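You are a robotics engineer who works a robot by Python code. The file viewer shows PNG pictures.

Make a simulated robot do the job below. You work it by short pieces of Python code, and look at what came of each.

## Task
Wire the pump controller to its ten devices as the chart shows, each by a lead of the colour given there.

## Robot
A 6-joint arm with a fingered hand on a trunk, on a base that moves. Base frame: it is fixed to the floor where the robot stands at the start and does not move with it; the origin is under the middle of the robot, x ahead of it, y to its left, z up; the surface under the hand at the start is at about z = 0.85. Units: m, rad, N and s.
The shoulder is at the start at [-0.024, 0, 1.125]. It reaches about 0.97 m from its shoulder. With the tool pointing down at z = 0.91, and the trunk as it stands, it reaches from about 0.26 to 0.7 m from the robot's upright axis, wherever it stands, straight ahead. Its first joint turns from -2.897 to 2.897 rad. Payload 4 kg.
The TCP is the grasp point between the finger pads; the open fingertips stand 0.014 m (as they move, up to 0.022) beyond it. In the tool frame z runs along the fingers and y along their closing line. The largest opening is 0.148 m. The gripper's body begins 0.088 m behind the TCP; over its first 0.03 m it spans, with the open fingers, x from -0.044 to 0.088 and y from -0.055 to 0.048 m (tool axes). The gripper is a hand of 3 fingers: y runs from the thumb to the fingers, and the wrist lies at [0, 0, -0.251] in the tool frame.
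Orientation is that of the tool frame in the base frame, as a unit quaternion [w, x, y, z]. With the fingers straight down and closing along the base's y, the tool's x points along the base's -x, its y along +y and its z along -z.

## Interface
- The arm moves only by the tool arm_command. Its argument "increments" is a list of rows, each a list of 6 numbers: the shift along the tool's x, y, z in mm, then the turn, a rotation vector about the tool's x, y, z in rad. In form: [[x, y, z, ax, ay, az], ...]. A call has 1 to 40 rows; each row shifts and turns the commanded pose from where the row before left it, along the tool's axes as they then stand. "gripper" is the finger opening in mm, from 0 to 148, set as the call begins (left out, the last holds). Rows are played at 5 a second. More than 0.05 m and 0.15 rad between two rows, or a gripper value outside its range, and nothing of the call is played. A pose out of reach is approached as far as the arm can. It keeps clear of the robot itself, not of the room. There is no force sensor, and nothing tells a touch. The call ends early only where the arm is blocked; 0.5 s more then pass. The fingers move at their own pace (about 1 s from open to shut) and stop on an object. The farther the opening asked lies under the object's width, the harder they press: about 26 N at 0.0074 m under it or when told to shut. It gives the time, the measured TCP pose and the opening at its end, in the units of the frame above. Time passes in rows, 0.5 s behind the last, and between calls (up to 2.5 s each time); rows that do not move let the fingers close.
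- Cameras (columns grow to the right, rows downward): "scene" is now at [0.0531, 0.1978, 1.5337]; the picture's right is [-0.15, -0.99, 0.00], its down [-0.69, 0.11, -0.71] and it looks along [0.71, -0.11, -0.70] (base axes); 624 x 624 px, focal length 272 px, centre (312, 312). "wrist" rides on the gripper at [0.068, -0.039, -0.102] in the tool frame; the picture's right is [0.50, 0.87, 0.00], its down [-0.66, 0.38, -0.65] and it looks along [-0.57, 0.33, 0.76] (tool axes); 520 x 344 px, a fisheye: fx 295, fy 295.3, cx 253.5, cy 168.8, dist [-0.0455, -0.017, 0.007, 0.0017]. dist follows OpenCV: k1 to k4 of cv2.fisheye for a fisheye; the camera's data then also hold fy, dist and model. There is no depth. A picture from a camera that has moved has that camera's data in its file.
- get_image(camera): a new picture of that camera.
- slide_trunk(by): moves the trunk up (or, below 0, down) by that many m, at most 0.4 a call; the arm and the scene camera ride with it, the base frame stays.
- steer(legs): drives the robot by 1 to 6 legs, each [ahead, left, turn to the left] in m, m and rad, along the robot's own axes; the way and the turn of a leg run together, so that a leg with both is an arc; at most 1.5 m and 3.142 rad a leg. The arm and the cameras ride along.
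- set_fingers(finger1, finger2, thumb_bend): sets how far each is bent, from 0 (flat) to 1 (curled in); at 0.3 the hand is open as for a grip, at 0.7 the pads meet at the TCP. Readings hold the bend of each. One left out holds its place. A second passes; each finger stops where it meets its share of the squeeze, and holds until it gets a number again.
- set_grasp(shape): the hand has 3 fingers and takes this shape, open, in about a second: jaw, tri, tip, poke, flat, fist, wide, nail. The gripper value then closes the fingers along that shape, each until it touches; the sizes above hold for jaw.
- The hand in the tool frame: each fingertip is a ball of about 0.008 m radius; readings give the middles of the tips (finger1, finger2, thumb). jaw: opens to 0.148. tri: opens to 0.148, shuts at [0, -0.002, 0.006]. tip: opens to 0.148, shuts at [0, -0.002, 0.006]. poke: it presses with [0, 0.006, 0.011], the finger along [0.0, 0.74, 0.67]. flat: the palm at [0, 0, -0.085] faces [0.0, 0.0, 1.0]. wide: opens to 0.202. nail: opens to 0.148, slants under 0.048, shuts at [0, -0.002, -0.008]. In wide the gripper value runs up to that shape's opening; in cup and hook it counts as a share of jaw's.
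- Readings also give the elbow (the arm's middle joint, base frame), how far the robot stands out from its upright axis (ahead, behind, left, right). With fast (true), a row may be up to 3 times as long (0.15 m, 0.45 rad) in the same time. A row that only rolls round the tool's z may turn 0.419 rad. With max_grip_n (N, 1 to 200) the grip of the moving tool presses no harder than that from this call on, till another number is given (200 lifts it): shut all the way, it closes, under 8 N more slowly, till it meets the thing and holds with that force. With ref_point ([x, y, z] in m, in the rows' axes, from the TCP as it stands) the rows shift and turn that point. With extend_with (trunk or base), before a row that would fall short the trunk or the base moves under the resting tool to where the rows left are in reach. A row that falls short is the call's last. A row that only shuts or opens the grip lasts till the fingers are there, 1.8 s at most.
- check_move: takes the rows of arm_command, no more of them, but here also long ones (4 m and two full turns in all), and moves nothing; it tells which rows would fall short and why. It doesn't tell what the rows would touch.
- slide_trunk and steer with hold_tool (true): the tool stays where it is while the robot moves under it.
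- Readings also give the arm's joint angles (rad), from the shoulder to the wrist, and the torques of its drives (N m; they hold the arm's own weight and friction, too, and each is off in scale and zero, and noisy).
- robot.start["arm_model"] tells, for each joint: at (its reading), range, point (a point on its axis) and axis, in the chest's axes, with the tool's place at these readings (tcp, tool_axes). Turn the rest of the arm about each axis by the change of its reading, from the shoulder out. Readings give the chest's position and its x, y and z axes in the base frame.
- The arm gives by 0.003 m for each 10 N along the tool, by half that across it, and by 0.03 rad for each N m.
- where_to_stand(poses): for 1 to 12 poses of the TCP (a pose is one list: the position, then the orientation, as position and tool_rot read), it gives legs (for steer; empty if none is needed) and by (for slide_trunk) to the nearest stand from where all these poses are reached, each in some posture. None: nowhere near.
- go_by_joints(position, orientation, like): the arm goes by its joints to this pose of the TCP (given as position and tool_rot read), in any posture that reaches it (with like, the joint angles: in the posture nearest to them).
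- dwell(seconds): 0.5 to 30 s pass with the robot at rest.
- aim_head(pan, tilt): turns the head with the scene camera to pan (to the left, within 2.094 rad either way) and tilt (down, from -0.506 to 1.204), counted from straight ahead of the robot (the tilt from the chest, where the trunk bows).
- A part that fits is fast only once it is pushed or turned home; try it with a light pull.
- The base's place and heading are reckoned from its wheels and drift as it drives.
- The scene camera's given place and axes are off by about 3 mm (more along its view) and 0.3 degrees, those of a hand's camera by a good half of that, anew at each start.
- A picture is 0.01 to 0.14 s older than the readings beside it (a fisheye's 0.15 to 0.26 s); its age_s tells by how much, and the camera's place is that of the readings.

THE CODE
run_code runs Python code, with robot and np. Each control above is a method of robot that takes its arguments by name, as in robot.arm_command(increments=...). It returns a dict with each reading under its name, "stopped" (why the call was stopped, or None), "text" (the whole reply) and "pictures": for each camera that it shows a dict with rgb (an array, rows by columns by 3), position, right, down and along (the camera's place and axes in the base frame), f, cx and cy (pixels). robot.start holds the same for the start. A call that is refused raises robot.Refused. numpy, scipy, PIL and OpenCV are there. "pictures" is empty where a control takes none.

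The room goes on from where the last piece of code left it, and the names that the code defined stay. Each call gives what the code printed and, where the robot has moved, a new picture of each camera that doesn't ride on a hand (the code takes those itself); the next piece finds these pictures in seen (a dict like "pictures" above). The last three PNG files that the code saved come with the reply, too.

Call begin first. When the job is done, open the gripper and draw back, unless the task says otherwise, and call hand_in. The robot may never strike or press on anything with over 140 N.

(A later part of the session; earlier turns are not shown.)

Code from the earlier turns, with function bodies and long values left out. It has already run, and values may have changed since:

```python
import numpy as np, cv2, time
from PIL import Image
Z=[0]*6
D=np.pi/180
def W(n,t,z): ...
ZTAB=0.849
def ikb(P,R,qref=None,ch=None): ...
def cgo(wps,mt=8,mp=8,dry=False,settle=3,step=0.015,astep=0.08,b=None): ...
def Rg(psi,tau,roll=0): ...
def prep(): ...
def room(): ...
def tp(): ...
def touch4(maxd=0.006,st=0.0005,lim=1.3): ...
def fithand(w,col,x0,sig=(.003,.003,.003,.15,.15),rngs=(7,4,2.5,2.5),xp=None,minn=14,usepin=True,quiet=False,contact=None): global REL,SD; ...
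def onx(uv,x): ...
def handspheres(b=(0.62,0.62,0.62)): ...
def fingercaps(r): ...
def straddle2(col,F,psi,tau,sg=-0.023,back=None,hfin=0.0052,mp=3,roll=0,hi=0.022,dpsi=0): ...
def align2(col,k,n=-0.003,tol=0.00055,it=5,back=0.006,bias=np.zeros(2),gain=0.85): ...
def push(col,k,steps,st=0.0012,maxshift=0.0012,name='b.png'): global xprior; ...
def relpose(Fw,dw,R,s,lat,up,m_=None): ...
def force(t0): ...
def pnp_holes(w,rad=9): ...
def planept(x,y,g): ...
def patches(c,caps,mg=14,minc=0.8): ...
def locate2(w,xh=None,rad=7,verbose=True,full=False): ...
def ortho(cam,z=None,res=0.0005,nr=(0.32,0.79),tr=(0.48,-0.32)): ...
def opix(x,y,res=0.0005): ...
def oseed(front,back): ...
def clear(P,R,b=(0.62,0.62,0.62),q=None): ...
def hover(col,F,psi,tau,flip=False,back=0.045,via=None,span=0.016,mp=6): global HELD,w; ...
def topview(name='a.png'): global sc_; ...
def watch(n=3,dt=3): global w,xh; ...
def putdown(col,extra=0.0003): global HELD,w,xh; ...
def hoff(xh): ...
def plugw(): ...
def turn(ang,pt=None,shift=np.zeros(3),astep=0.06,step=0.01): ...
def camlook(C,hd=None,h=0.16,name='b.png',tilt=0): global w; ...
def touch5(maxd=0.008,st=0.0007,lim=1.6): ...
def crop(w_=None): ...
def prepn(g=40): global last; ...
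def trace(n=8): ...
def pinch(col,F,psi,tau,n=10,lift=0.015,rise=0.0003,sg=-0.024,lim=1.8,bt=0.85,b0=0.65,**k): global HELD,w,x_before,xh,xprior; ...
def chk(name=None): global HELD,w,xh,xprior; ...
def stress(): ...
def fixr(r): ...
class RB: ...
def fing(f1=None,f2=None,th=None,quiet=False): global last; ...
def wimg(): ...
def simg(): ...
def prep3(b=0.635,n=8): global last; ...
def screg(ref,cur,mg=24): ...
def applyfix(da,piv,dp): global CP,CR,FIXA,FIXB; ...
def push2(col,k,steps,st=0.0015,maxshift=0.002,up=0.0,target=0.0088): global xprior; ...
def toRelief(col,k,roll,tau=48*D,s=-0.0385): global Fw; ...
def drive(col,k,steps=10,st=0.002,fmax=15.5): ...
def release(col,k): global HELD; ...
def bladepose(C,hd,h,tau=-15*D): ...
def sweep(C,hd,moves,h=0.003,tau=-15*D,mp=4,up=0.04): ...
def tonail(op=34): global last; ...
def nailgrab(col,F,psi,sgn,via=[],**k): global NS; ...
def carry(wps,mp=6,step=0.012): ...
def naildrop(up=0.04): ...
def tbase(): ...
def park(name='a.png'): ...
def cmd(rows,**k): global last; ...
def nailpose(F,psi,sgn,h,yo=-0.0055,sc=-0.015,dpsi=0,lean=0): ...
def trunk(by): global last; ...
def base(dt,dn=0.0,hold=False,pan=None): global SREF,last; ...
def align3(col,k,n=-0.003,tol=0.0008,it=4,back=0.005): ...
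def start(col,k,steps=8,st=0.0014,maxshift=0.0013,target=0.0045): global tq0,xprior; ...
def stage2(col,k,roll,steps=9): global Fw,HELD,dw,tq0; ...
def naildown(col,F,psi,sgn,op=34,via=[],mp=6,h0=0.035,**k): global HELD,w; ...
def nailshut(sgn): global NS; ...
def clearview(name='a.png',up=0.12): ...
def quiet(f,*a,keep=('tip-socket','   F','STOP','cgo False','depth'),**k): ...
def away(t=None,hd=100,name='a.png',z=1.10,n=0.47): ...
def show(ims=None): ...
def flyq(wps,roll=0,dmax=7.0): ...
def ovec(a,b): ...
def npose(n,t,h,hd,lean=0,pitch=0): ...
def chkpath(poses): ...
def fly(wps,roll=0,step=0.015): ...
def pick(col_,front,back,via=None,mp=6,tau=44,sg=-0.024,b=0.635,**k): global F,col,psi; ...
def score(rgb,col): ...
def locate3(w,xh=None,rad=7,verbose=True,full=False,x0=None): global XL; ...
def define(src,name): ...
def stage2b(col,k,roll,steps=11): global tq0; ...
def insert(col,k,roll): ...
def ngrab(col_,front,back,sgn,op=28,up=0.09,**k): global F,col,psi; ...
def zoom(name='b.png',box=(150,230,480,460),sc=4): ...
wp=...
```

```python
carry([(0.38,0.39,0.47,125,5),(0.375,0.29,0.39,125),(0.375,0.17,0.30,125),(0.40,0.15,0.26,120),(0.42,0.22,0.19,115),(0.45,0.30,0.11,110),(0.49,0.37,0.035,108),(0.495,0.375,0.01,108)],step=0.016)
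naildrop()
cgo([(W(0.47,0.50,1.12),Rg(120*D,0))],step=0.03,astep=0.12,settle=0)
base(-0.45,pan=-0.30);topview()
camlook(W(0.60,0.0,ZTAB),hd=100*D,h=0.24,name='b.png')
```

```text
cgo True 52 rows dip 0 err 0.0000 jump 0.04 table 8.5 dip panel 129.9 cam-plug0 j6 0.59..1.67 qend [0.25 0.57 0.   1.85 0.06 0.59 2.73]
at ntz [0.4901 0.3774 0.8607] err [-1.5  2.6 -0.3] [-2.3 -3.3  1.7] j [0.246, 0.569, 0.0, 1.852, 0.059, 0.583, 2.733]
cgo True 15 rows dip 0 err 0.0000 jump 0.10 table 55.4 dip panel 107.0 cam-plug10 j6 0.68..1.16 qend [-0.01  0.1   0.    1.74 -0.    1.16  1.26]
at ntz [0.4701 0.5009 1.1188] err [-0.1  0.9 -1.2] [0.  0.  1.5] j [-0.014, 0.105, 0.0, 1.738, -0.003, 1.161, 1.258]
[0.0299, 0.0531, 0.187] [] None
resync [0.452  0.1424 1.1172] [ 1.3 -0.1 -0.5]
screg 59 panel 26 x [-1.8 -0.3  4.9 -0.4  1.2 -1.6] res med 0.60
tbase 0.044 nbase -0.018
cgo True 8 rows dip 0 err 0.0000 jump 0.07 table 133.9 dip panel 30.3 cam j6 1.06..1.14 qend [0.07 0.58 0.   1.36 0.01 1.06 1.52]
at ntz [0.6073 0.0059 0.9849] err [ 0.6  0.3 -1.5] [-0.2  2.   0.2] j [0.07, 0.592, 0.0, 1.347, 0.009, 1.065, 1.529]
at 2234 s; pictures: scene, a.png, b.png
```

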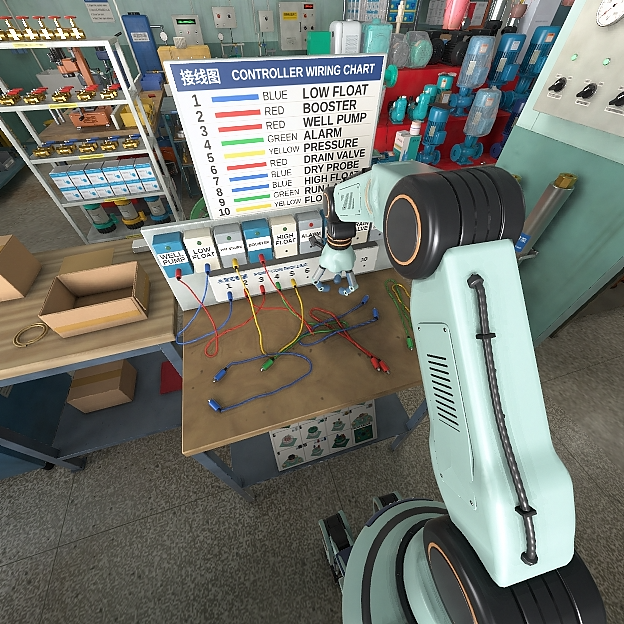

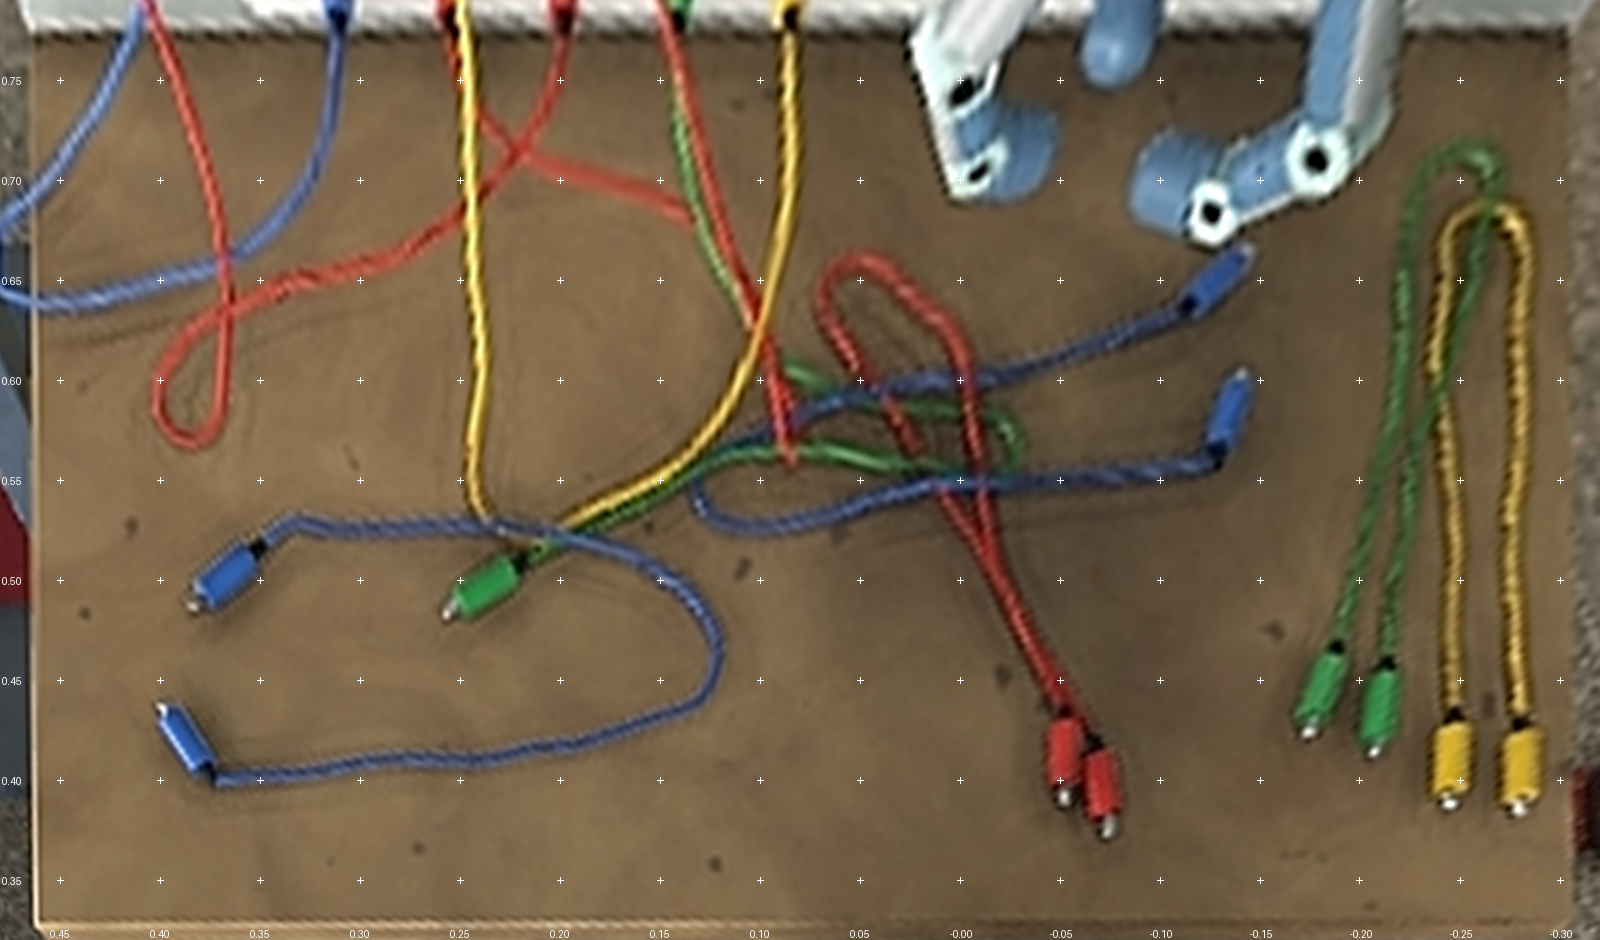

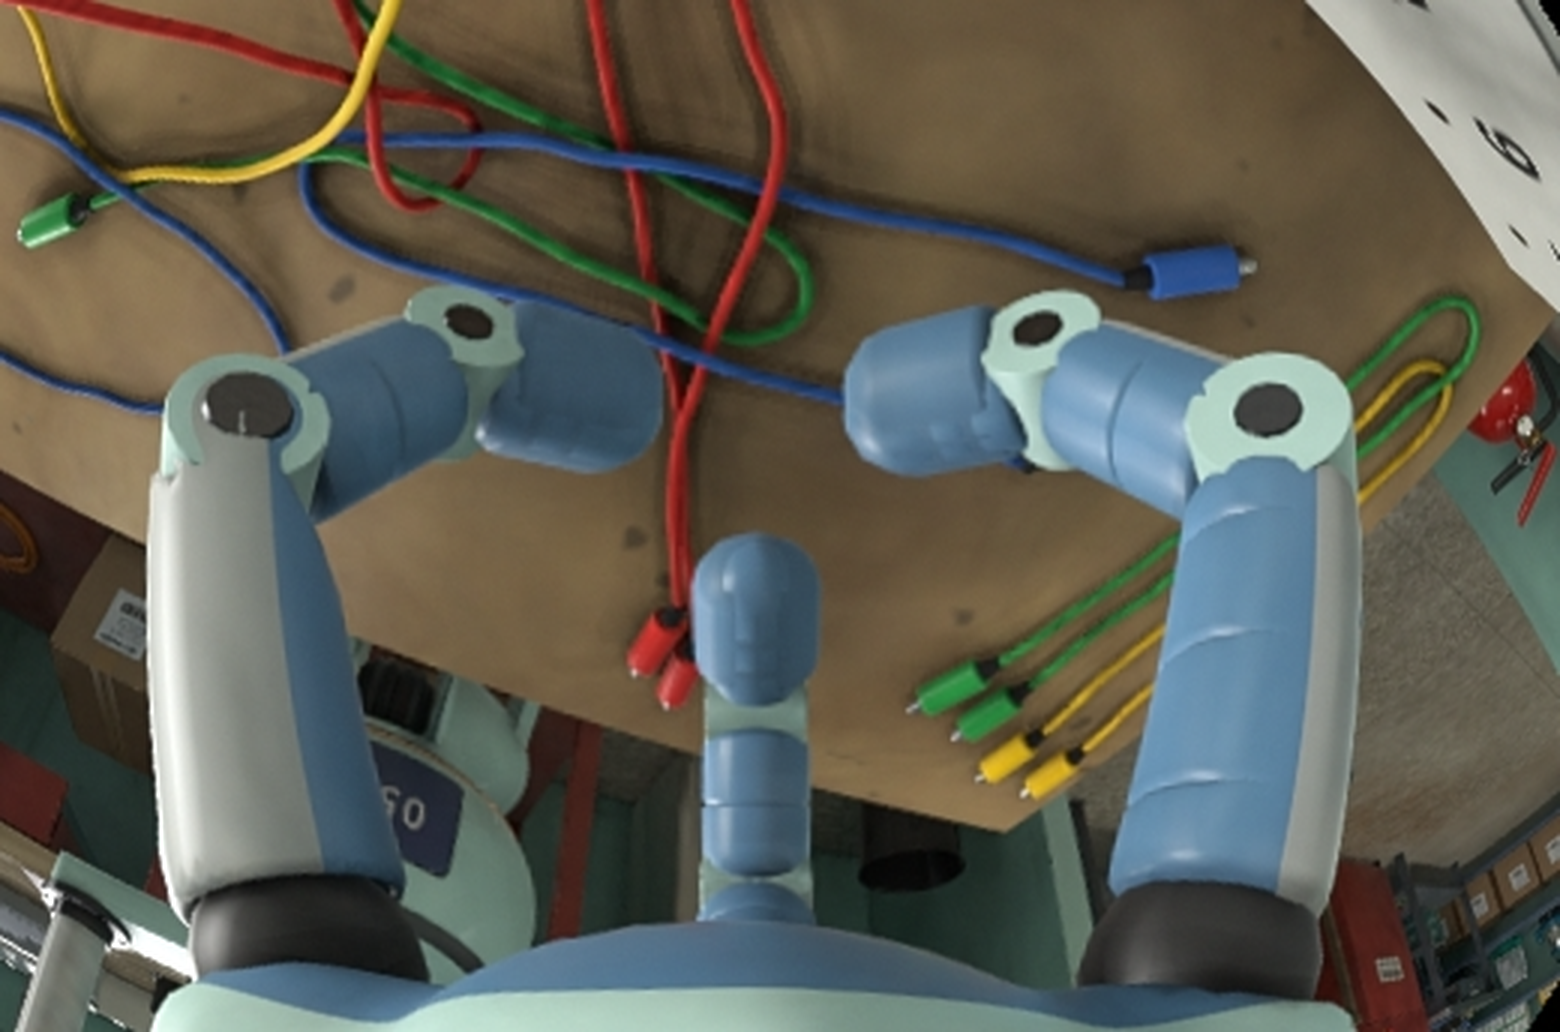

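```python
cgo([(W(0.52,-0.05,1.0),Rg(180*D,0)),(W(0.55,-0.12,0.96),Rg(260*D,0))],step=0.03,astep=0.14,settle=0)
ngrab('B',(1239,386),(1220,448),-1,op=30)
carry([(0.55,-0.125,0.05,-30),(0.47,-0.09,0.08,-80),(0.40,-0.02,0.08,-140),(0.375,0.06,0.05,-200),(0.38,0.11,0.02,-235),(0.38,0.115,0.008,-235)],step=0.018)
naildrop()
cgo([(W(0.47,0.15,1.10),Rg(150*D,0))],step=0.03,astep=0.12,settle=1);topview()
```

```text
cgo True 20 rows dip 0 err 0.0000 jump 0.16 table 107.5 dip panel 45.4 cam j6 0.93..1.05 qend [ 0.31  0.54  0.    1.54  0.05  0.93 -1.53]
at ntz [ 0.5499 -0.1187  0.9602] err [-0.4  1.2  0.2] [-1.5  6.1  2.8] j [0.309, 0.543, 0.0, 1.531, 0.051, 0.941, -1.529]
[ 0.5958 -0.1391  0.856 ] -5.550788597045519
naildown 
fit ntz [ 0.5971 -0.1359  0.8541] psi -5.7 pitch 2.3 {0: (48, 0.11), 1: (12, -0.04), 3: (9, -0.06), 4: (3, -0.32)}
fit ntz [ 0.5974 -0.136   0.8544] psi -6.0 pitch 2.1 {0: (40, 0.09), 1: (10, -0.02), 3: (9, 0.08), 4: (3, 0.08)}
touch after 5.6 mm [1.67 0.38 0.15] z 0.8491
   2250.8 [0.75, 0.72, 0.58] [[7.8, 7.6, -11.3], [-12.0, 9.4, -10.7], [0.2, -17.2, -8.3]] [0.12, -22.38, -0.18, -6.31, 0.1, 0.07, -0.02]
gap 0.015
cgo True 44 rows dip 0 err 0.0000 jump 0.12 table 6.5 dip panel 91.5 wrist j6 0.34..0.83 qend [-0.18  0.38  0.    2.28 -0.08  0.34  2.99]
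at ntz [0.3746 0.1129 0.86  ] err [-1.6 -0.9  1. ] [-2.7  3.6 -0.2] j [-0.183, 0.384, 0.0, 2.276, -0.073, 0.349, 2.986]
cgo True 17 rows dip 0 err 0.0000 jump 0.12 table 51.3 dip panel 173.0 cam-plug13 j6 0.48..1.13 qend [-0.24  0.15  0.    1.73 -0.04  1.13  0.98]
at ntz [0.4708 0.1495 1.1012] err [ 0.9 -0.3  1.2] [-4.8  4.1  2. ] j [-0.241, 0.155, 0.0, 1.721, -0.038, 1.134, 0.986]
at 2268 s; pictures: scene, b.png, a.png
```

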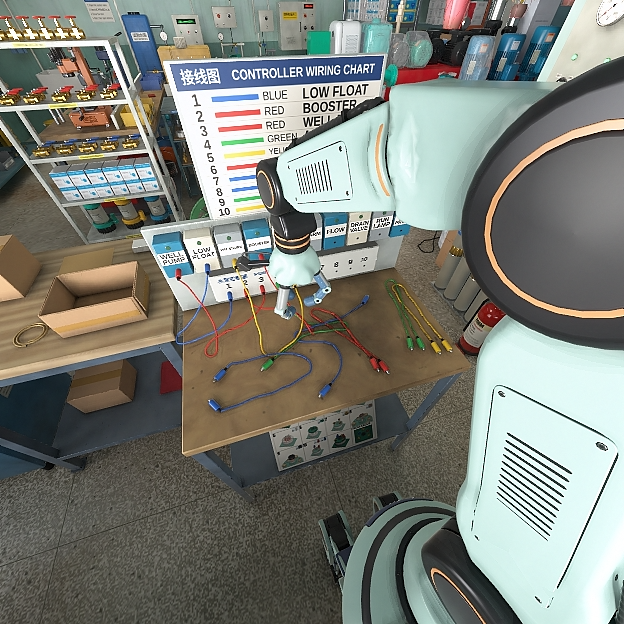

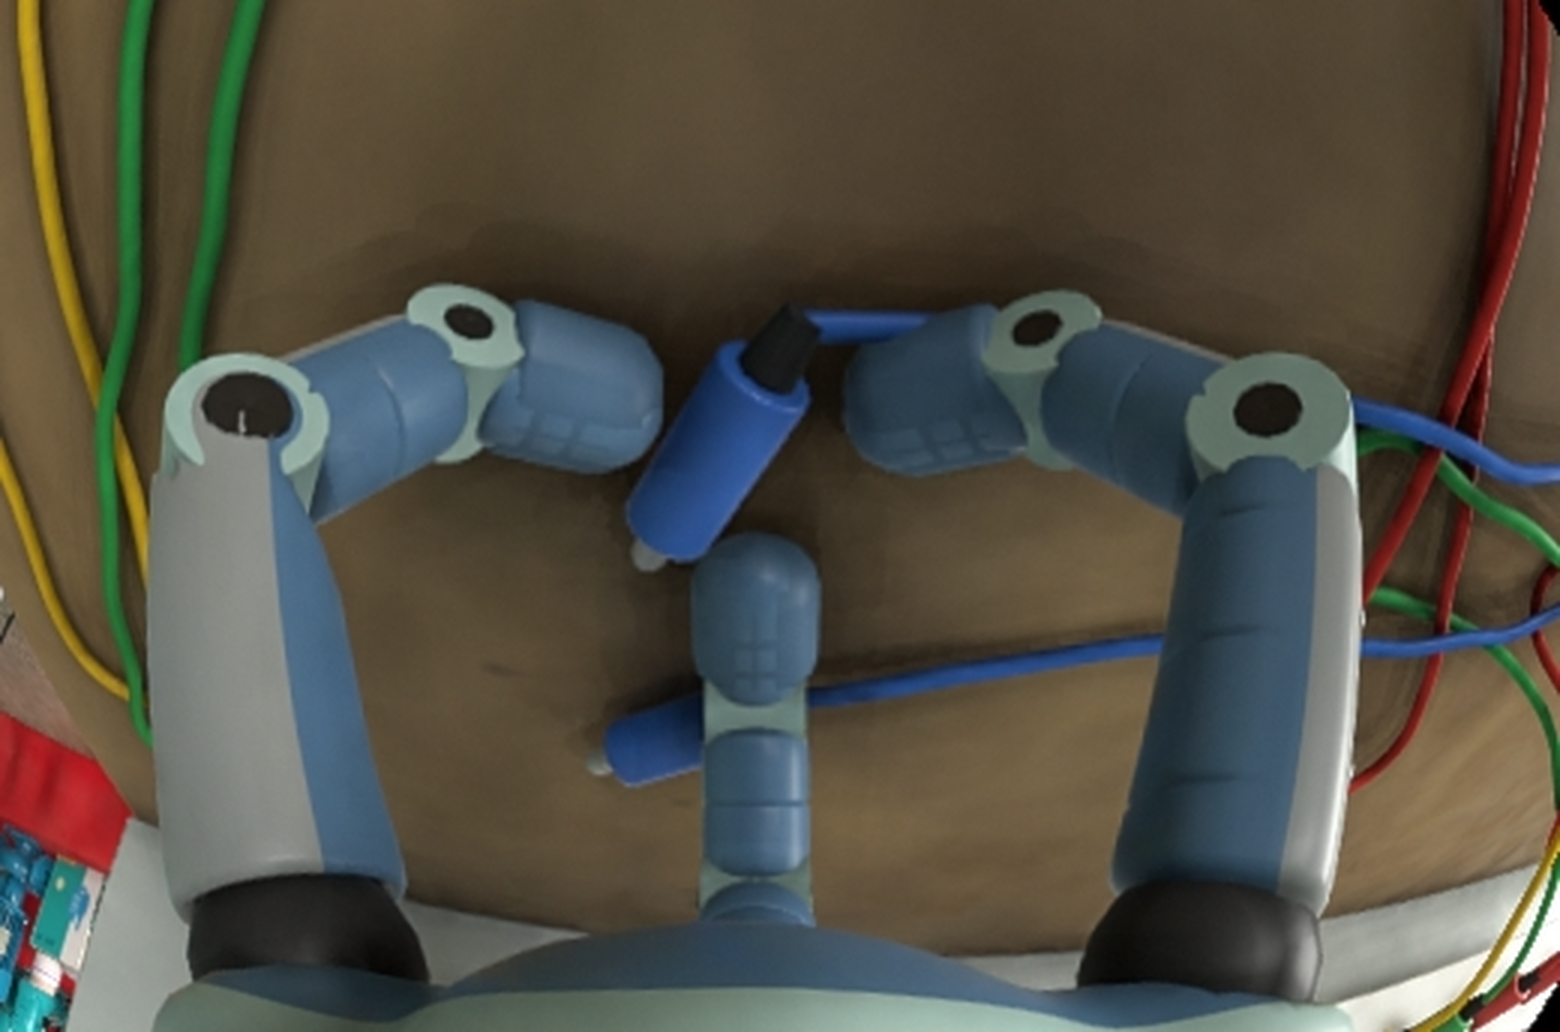

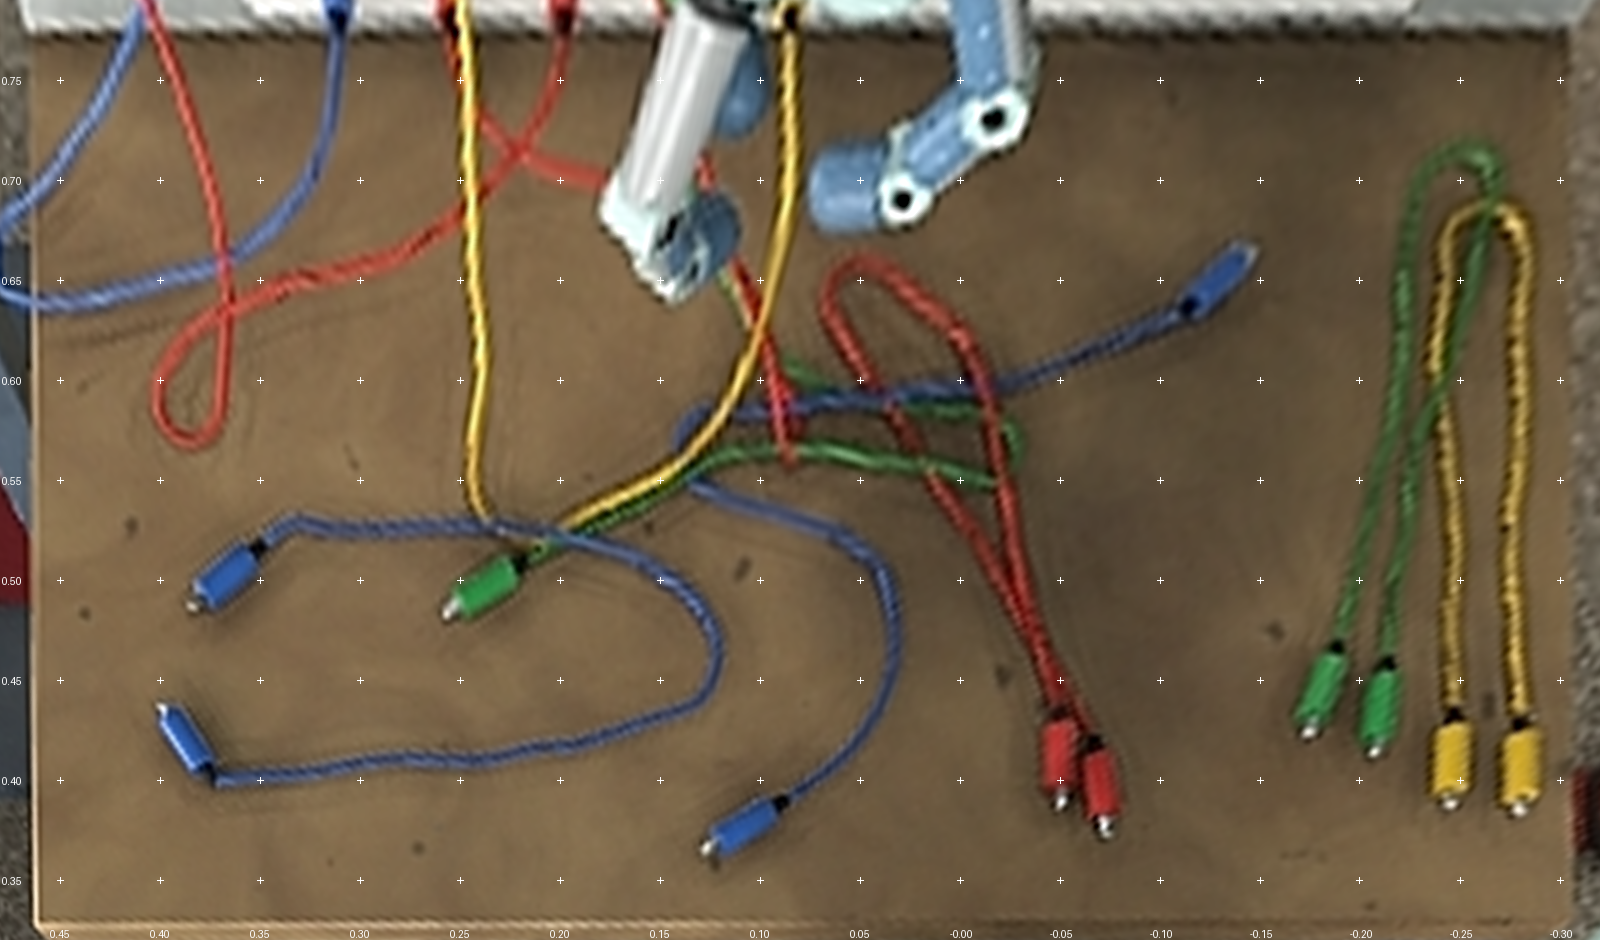

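```python
prep3();fing(0.70,0.70,None)
C=W(0.366,-0.050,0)
cgo([bladepose(C,101.5*D,0.06,0)],step=0.03,astep=0.12,settle=0)
sweep(C,101.5*D,[W(0.004,-0.015,0),W(0.016,-0.034,0),W(0.034,-0.050,0)],tau=0)
tonail(28)
cgo([(W(0.47,0.15,1.10),Rg(150*D,0))],step=0.03,astep=0.12,settle=1);topview()
```

```text
2277.2 [0.63, 0.63, 1.0] [[18.6, 10.6, 5.8], [-19.1, 10.9, 6.7], [0.4, 28.9, -38.6]] [-0.87, -14.87, 0.12, -6.96, 0.1, -0.02, 0.02]
bend [0.67, 0.66, 1.0] [[10.9, 6.6, 6.8], [-12.6, 7.4, 7.2], [0.1, 29.2, -37.7]] 
cgo True 10 rows dip 0 err 0.0000 jump 0.09 table 60.3 tip panel 192.6 pip-plug13 j6 0.52..1.06 qend [0.26 0.21 0.   2.28 0.07 0.52 1.25]
at ntz [ 0.3675 -0.0456  0.9271] err [1.4 0.7 1.6] [ 0.2 -2.  -1.9] j [0.26, 0.204, 0.0, 2.279, 0.072, 0.522, 1.257]
cgo True 3 rows dip 0 err 0.0000 jump 0.04 table 23.5 tip panel 253.6 cam-plug4 j6 0.41..0.49 qend [0.26 0.3  0.   2.29 0.09 0.41 1.24]
at ntz [ 0.3664 -0.045   0.8885] err [0.2 1.1 1. ] [-3.8 -2.4  2.1] j [0.253, 0.302, 0.0, 2.293, 0.08, 0.41, 1.25]
down [-0.1 -0.2 -0.4]
swept [ 0.2 -0.1  2.2]
cgo True 11 rows dip 0 err 0.0000 jump 0.07 table 72.9 dip panel 186.9 pip-plug13 j6 0.59..1.13 qend [-0.24  0.15  0.    1.73 -0.04  1.13  0.98]
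at ntz [0.4698 0.1502 1.1017] err [-0.2  0.2  1.7] [ 1.7  1.  -2.4] j [-0.244, 0.15, 0.0, 1.724, -0.037, 1.131, 0.991]
at 2299 s; pictures: scene, a.png
```

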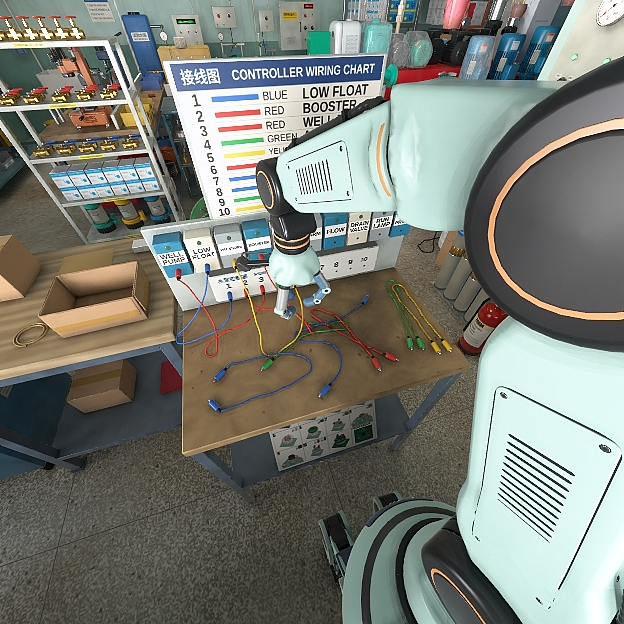

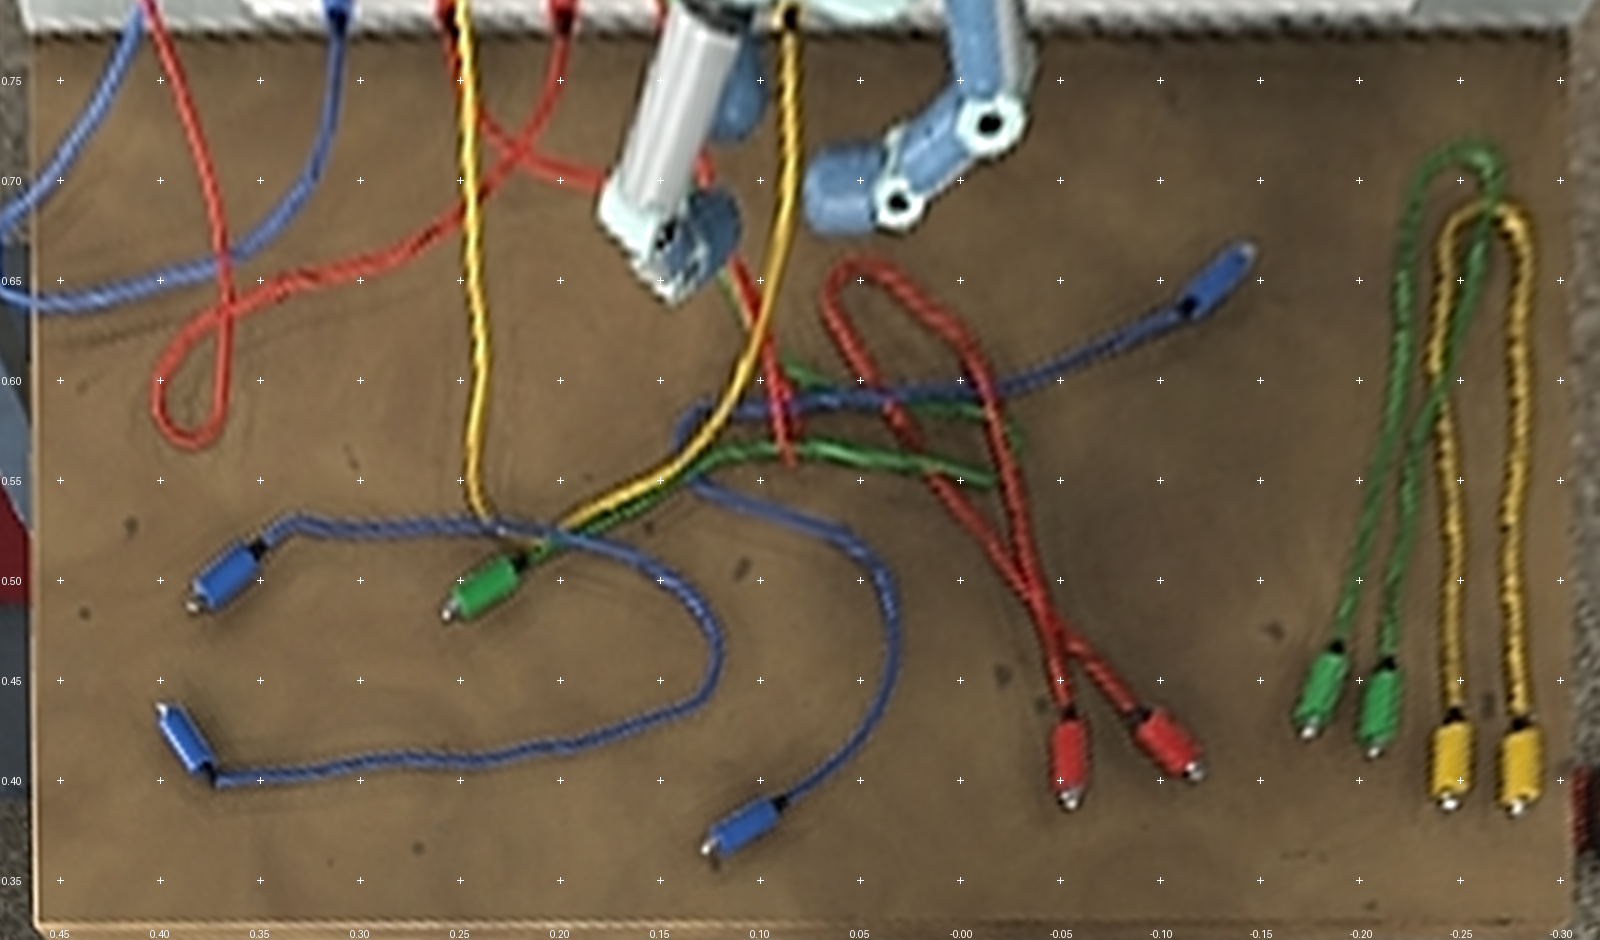

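```python
ngrab('R',(1070,786),(1069,722),-1)
quiet(carry,[(0.46,-0.05,0.10,190),(0.55,-0.04,0.22,180),(0.59,-0.02,0.32,165,5)],step=0.025,keep=('cgo False',))
ims=[]
for p in [(0.60,-0.01,0.42,160,18),(0.60,0.0,0.50,160,28),(0.59,0.0,0.57,160,36),(0.58,0.0,0.63,160,42),(0.56,-0.01,0.69,160,46)]:
    quiet(carry,[p],step=0.015,keep=('cgo False',));cmd([Z]*2);ims.append(np.array(zoom(None,(290,240,400,400),3)))
Image.fromarray(np.hstack(ims)).save('a.png');zoom('b.png')
```

```text
[ 0.398 -0.055  0.856] -167.61784709120857
naildown 
fit ntz [ 0.3977 -0.0544  0.8551] psi -167.6 pitch 0.8 {0: (47, 0.09), 1: (4, 0.02), 3: (9, 0.28), 4: (6, 0.29)}
fit ntz [ 0.3976 -0.0541  0.8552] psi -168.1 pitch 0.8 {0: (39, 0.07), 1: (8, -0.03), 3: (9, 0.1), 4: (6, 0.13)}
touch after 4.9 mm [1.11 1.06 0.38] z 0.8490
   2314.4 [0.75, 0.74, 0.59] [[5.4, 6.7, -9.7], [-8.3, 8.7, -10.5], [0.2, -17.1, -7.1]] [-0.03, -16.02, 0.21, -4.49, 0.09, 0.03, 0.03]
gap 0.0102
carry 
carry 
carry 
carry 
carry 
carry
at 2332 s; pictures: scene, a.png, b.png
```

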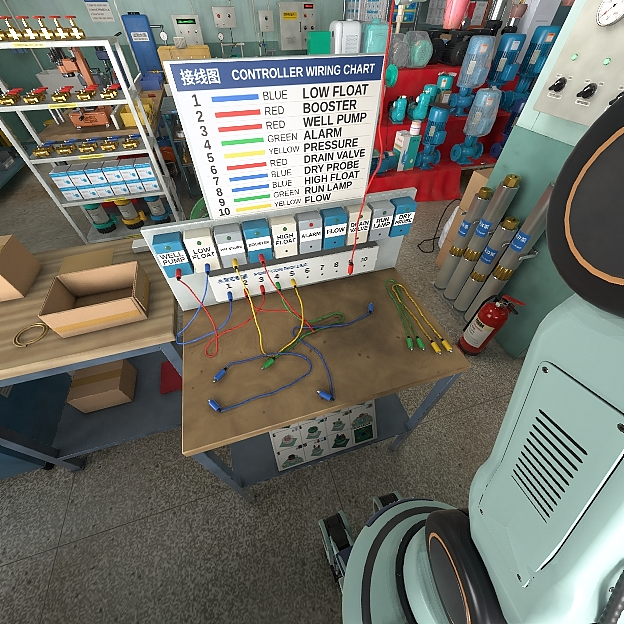

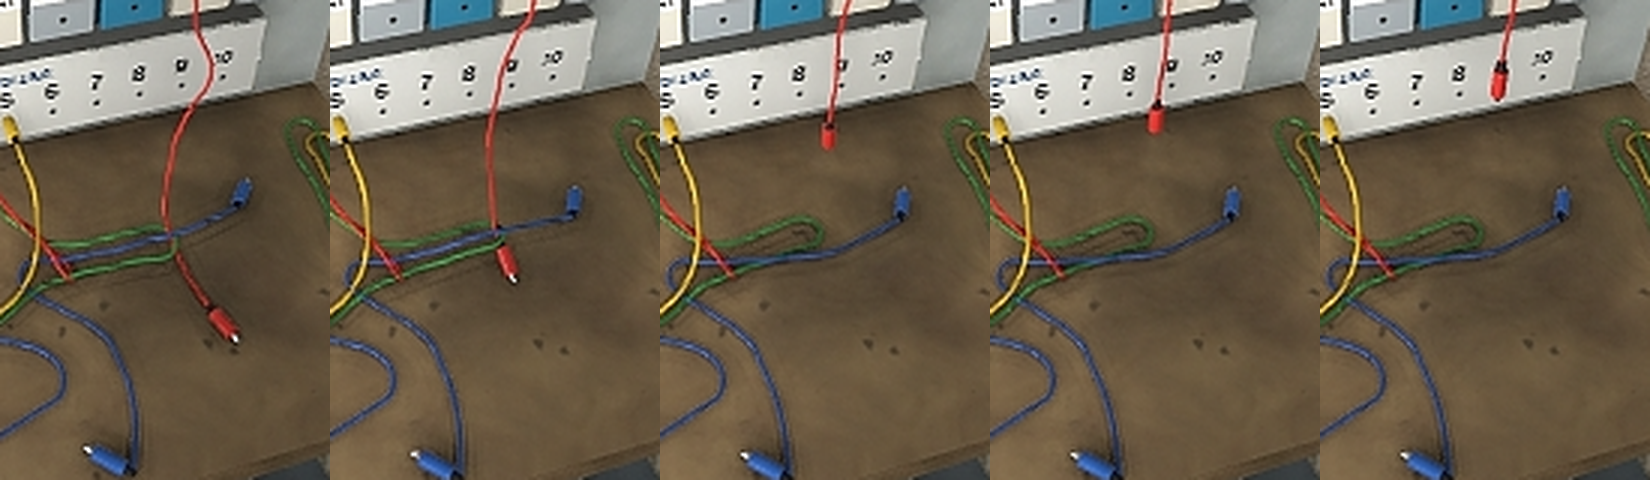

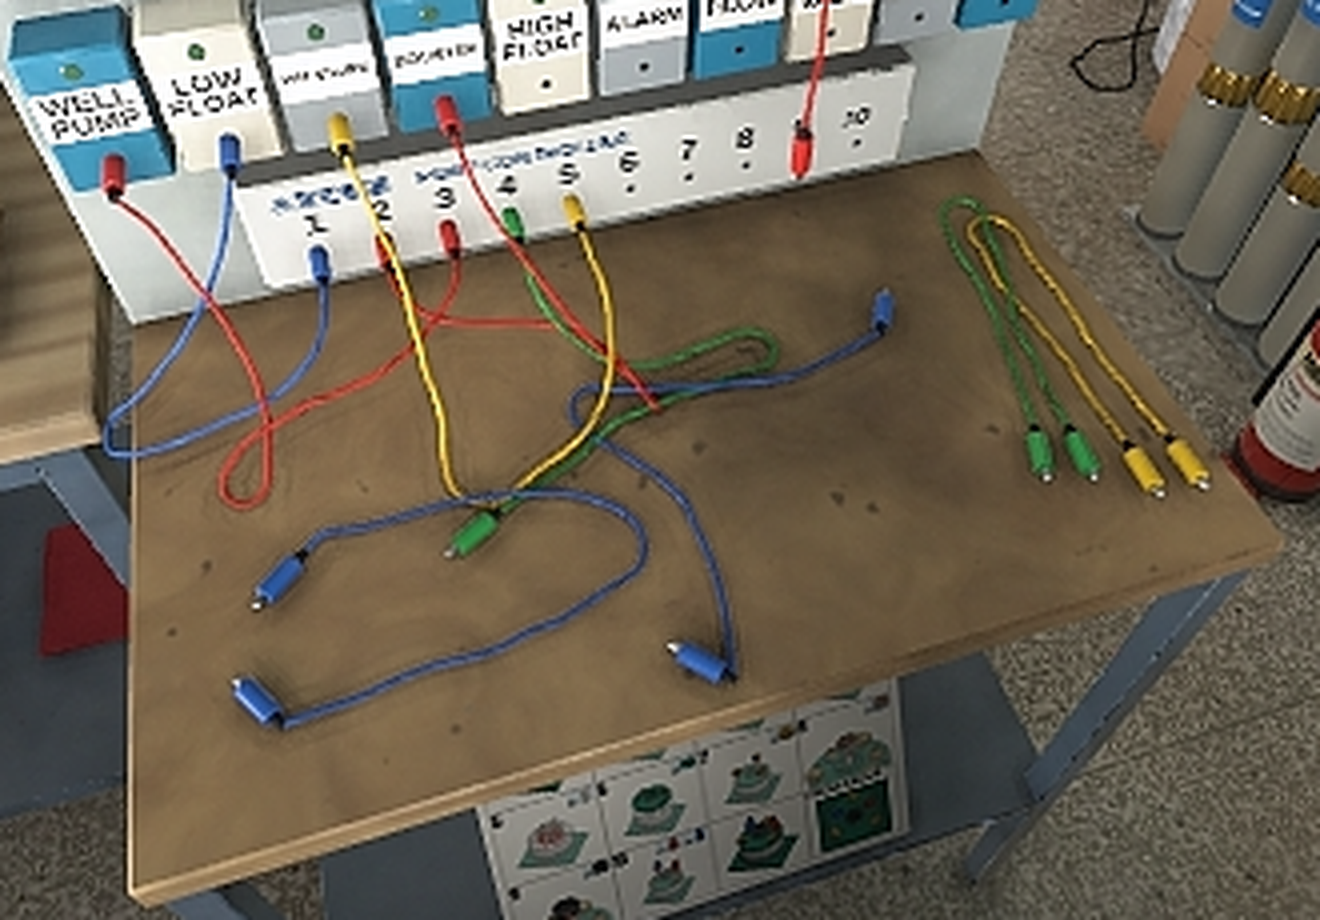

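```python
carry([(0.48,-0.05,0.65,200,28),(0.43,-0.06,0.63,282,18)],step=0.015);cmd([Z]*25)
carry([(0.43,-0.065,0.58,282,14),(0.425,-0.075,0.53,282,10)],step=0.008);topview()
```

```text
cgo True 23 rows dip 0 err 0.0000 jump 0.10 table 623.5 dip panel 165.9 tip j6 1.48..1.95 qend [ 0.39  0.07  0.    0.69  0.18  1.95 -0.29]
at ntz [ 0.4343 -0.0608  1.4845] err [ 0.7 -0.8  2.3] [ 4.7 -1.6  1.6] j [0.393, 0.086, 0.0, 0.67, 0.183, 1.957, -0.291]
cgo True 14 rows dip 0 err 0.0000 jump 0.07 table 527.7 tip panel 275.6 pip j6 1.72..1.92 qend [ 0.38 -0.03  0.    1.15  0.12  1.72 -0.35]
at ntz [ 0.4293 -0.0742  1.383 ] err [0.2 0.9 1.3] [3.6 0.1 1.2] j [0.386, -0.024, 0.0, 1.143, 0.12, 1.728, -0.354]
at 2346 s; pictures: scene, a.png
```

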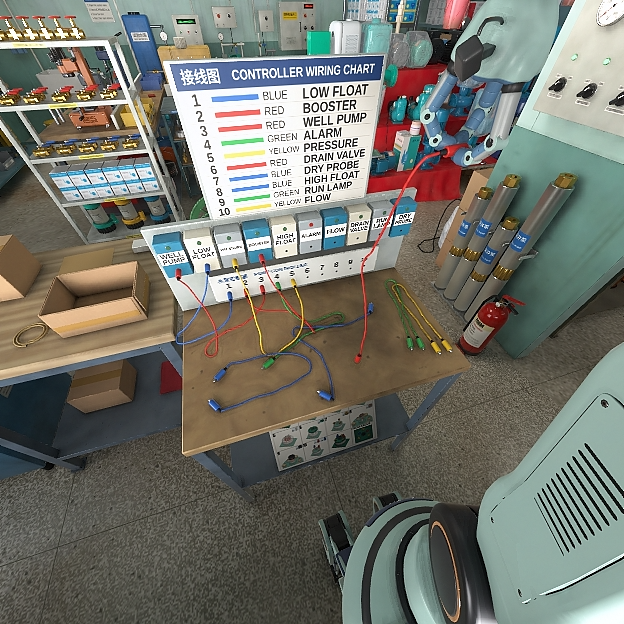

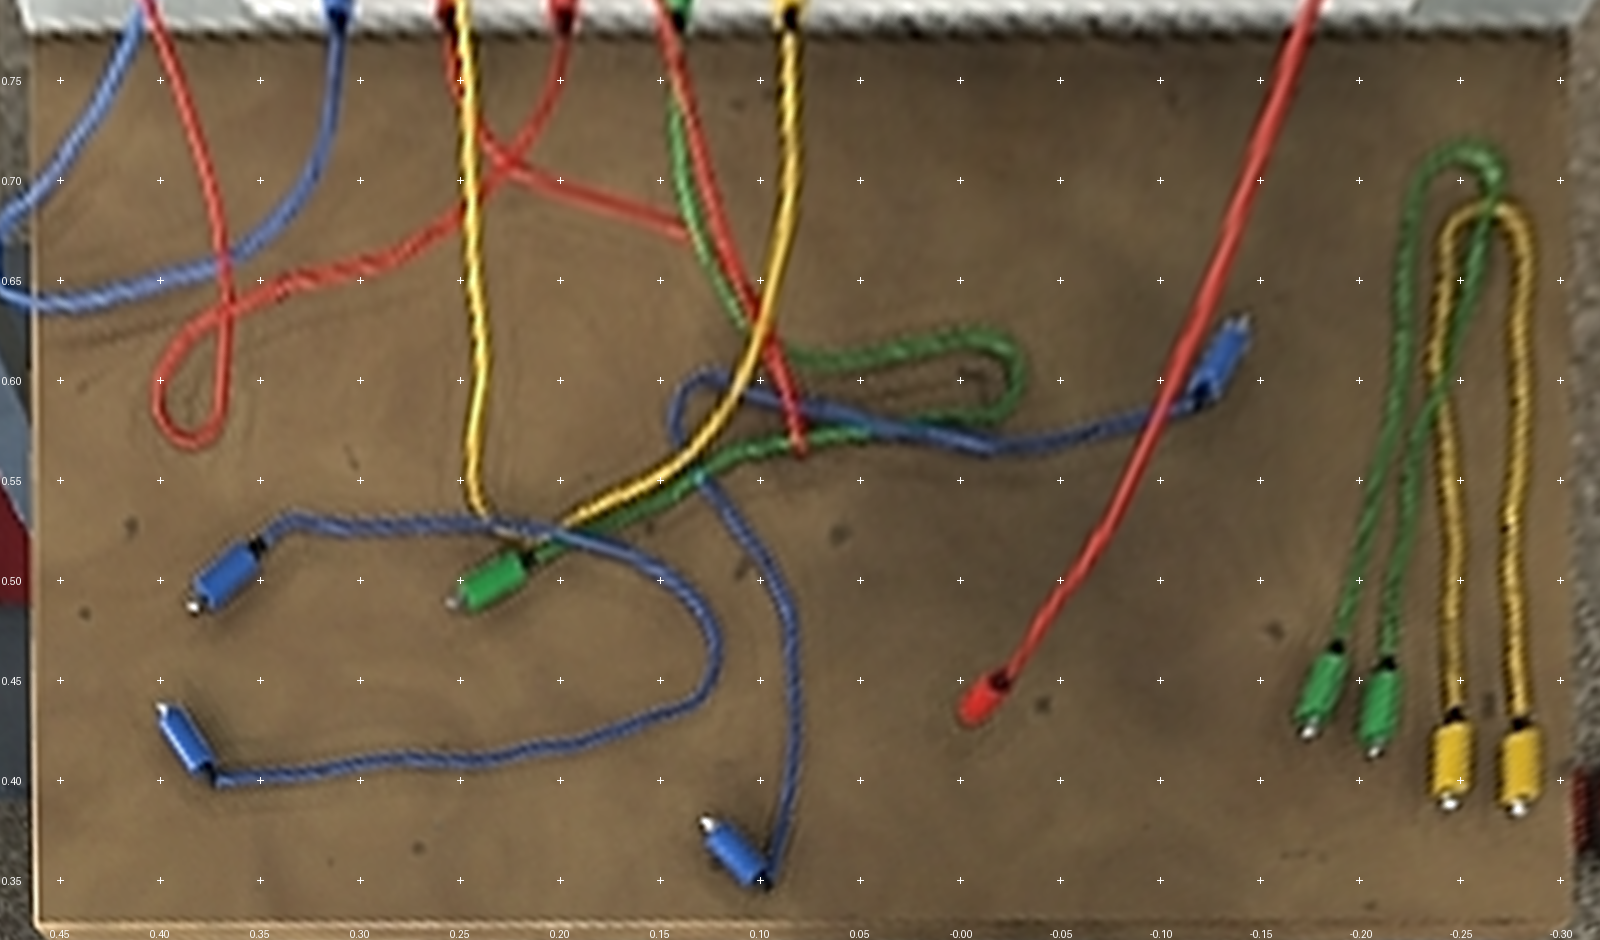

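```python
carry([(0.41,-0.10,0.47,285,6),(0.40,-0.15,0.39,295),(0.43,-0.18,0.30,325),(0.50,-0.16,0.21,365),(0.57,-0.10,0.12,395),(0.645,-0.015,0.04,410),(0.66,0.0,0.012,410)],step=0.016)
naildrop()
cgo([(W(0.55,0.0,1.0),Rg(280*D,0)),(W(0.48,0.10,1.08),Rg(200*D,0)),(W(0.47,0.15,1.10),Rg(120*D,0))],step=0.03,astep=0.14,settle=0)
prep3();base(0.2,pan=-0.38);trunk(-0.08);topview()
```

```text
cgo True 46 rows dip 0 err 0.0000 jump 0.08 table 10.5 dip panel 11.6 wrist j6 0.96..1.70 qend [ 0.07  0.89  0.    1.14  0.01  0.97 -2.31]
at ntz [0.6562 0.0046 0.8655] err [-1.6  1.2  2.5] [ 0.9 -1.8  3.8] j [0.066, 0.887, 0.0, 1.145, 0.009, 0.969, -2.311]
cgo True 26 rows dip 0 err 0.0000 jump 0.17 table 55.8 dip panel 29.5 wrist j6 0.97..1.13 qend [-0.24  0.15  0.    1.73 -0.04  1.13  1.51]
at ntz [0.4683 0.1514 1.103 ] err [-2.  1.  3.] [2.8 4.9 2. ] j [-0.241, 0.15, 0.0, 1.723, -0.031, 1.138, 1.503]
   2375.2 [0.63, 0.63, 1.0] [[17.9, 9.7, 6.2], [-18.3, 10.7, 6.1], [0.1, 27.4, -39.1]] [-0.97, -14.95, 0.4, -6.84, 0.11, -0.01, 0.04]
[-0.0079, 0.2469, 0.178] [] None
resync [0.3914 0.4342 1.1026] [ 0.  -1.2  0.1]
screg 80 panel 20 x [ 0.7  1.   2.4  0.6 -1.5  0.8] res med 0.39
tbase 0.243 nbase -0.017
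[-0.188, 0.129] [-0.07588339024605187, 0.23215913402473448, 1.0460000000000007] [] [ 0.1 -1.2  0.9]
resync [0.3922 0.435  1.1035] [-0.  -0.   0.4]
at 2383 s; pictures: scene, a.png
```

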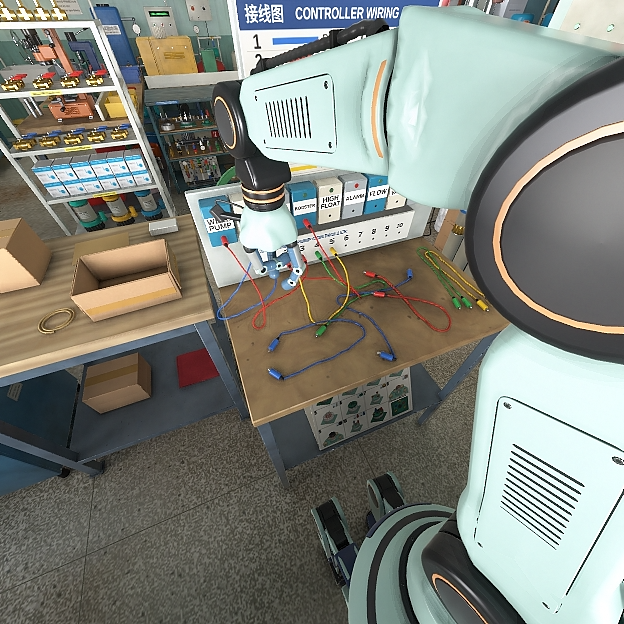

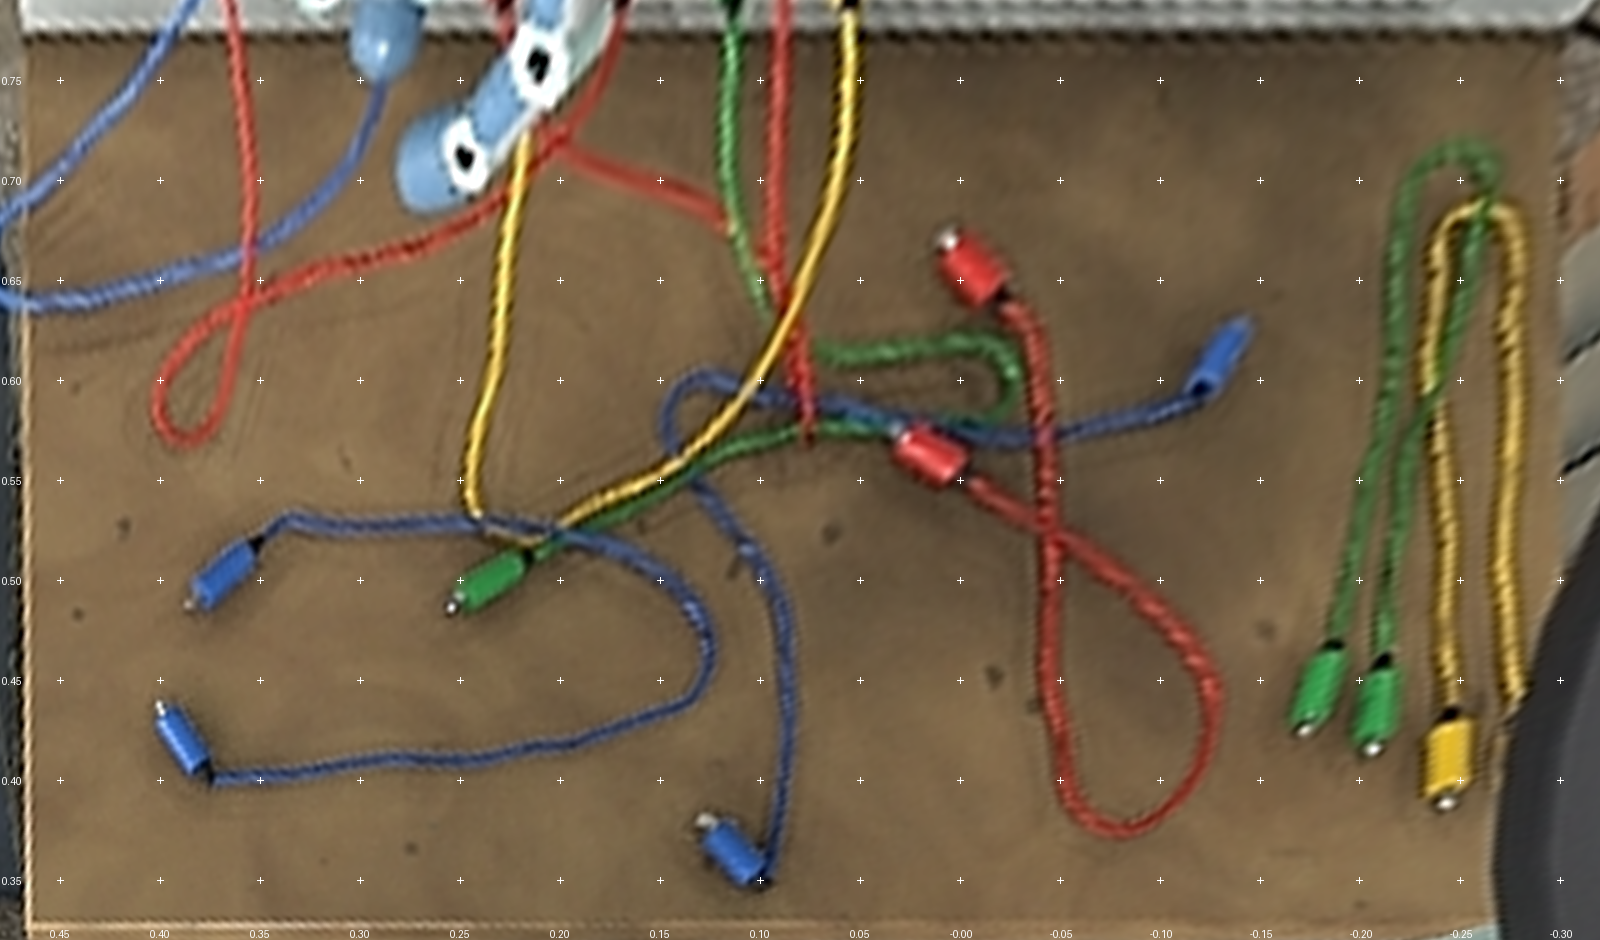

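```python
tonail(30)
cgo([(W(0.55,0.05,1.02),Rg(145*D,0))],step=0.03,astep=0.14,settle=0)
ngrab('R',(951,246),(992,287),1,op=30,lean=0.2,up=0.07)
carry([(0.62,-0.01,0.07,60,8),(0.52,0.02,0.13,75),(0.43,0.10,0.12,95),(0.385,0.20,0.06,100),(0.375,0.25,0.025,95),(0.375,0.255,0.008,95)],step=0.018)
naildrop()
cgo([(W(0.47,0.35,1.10),Rg(140*D,0))],step=0.03,astep=0.12,settle=1);topview()
```

```text
cgo True 11 rows dip 0 err 0.0000 jump 0.11 table 167.5 dip panel 118.6 pip-plug13 j6 1.27..1.34 qend [0.37 0.42 0.   1.27 0.07 1.29 0.43]
at ntz [0.5482 0.051  1.021 ] err [-2.   0.6  1. ] [-0.8 -2.7  3.1] j [0.374, 0.412, 0.0, 1.269, 0.072, 1.29, 0.424]
[0.6674 0.0049 0.856 ] 56.48697919858019
naildown 
fit ntz [0.6673 0.0031 0.8548] psi 53.2 pitch 2.7 {0: (46, 0.08), 1: (6, 0.05), 2: (3, 0.13)}
fit ntz [0.6671 0.003  0.8544] psi 50.9 pitch -1.8 {0: (39, 0.19), 1: (6, -0.02), 2: (4, 0.53), 4: (6, 0.28)}
touch after 7.7 mm [ 1.75  0.45 -0.05] z 0.8530
   2403.9 [0.73, 0.72, 0.58] [[10.4, 6.0, -9.5], [-11.5, 7.0, -8.6], [0.6, -17.5, -8.8]] [0.84, -24.48, 0.27, -7.38, 0.22, -0.18, 0.0]
gap 0.0159
cgo True 30 rows dip 0 err 0.0000 jump 0.08 table 6.5 dip panel 34.9 pip j6 0.57..1.17 qend [-0.03  0.16  0.    2.24 -0.01  0.57  0.16]
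at ntz [0.3789 0.2562 0.8574] err [-0.4  1.6 -1.6] [ 4.5 -4.   2.8] j [-0.03, 0.157, 0.0, 2.239, -0.005, 0.56, 0.145]
cgo True 9 rows dip 0 err 0.0000 jump 0.13 table 64.5 dip panel 185.0 pip-plug11 j6 0.75..1.34 qend [-0.26  0.09  0.    1.53 -0.05  1.34  1.16]
at ntz [0.472  0.35   1.1013] err [2.  0.4 1.3] [-3.6 -1.7 -2.7] j [-0.257, 0.091, 0.0, 1.522, -0.051, 1.351, 1.168]
at 2416 s; pictures: scene, b.png, a.png
```

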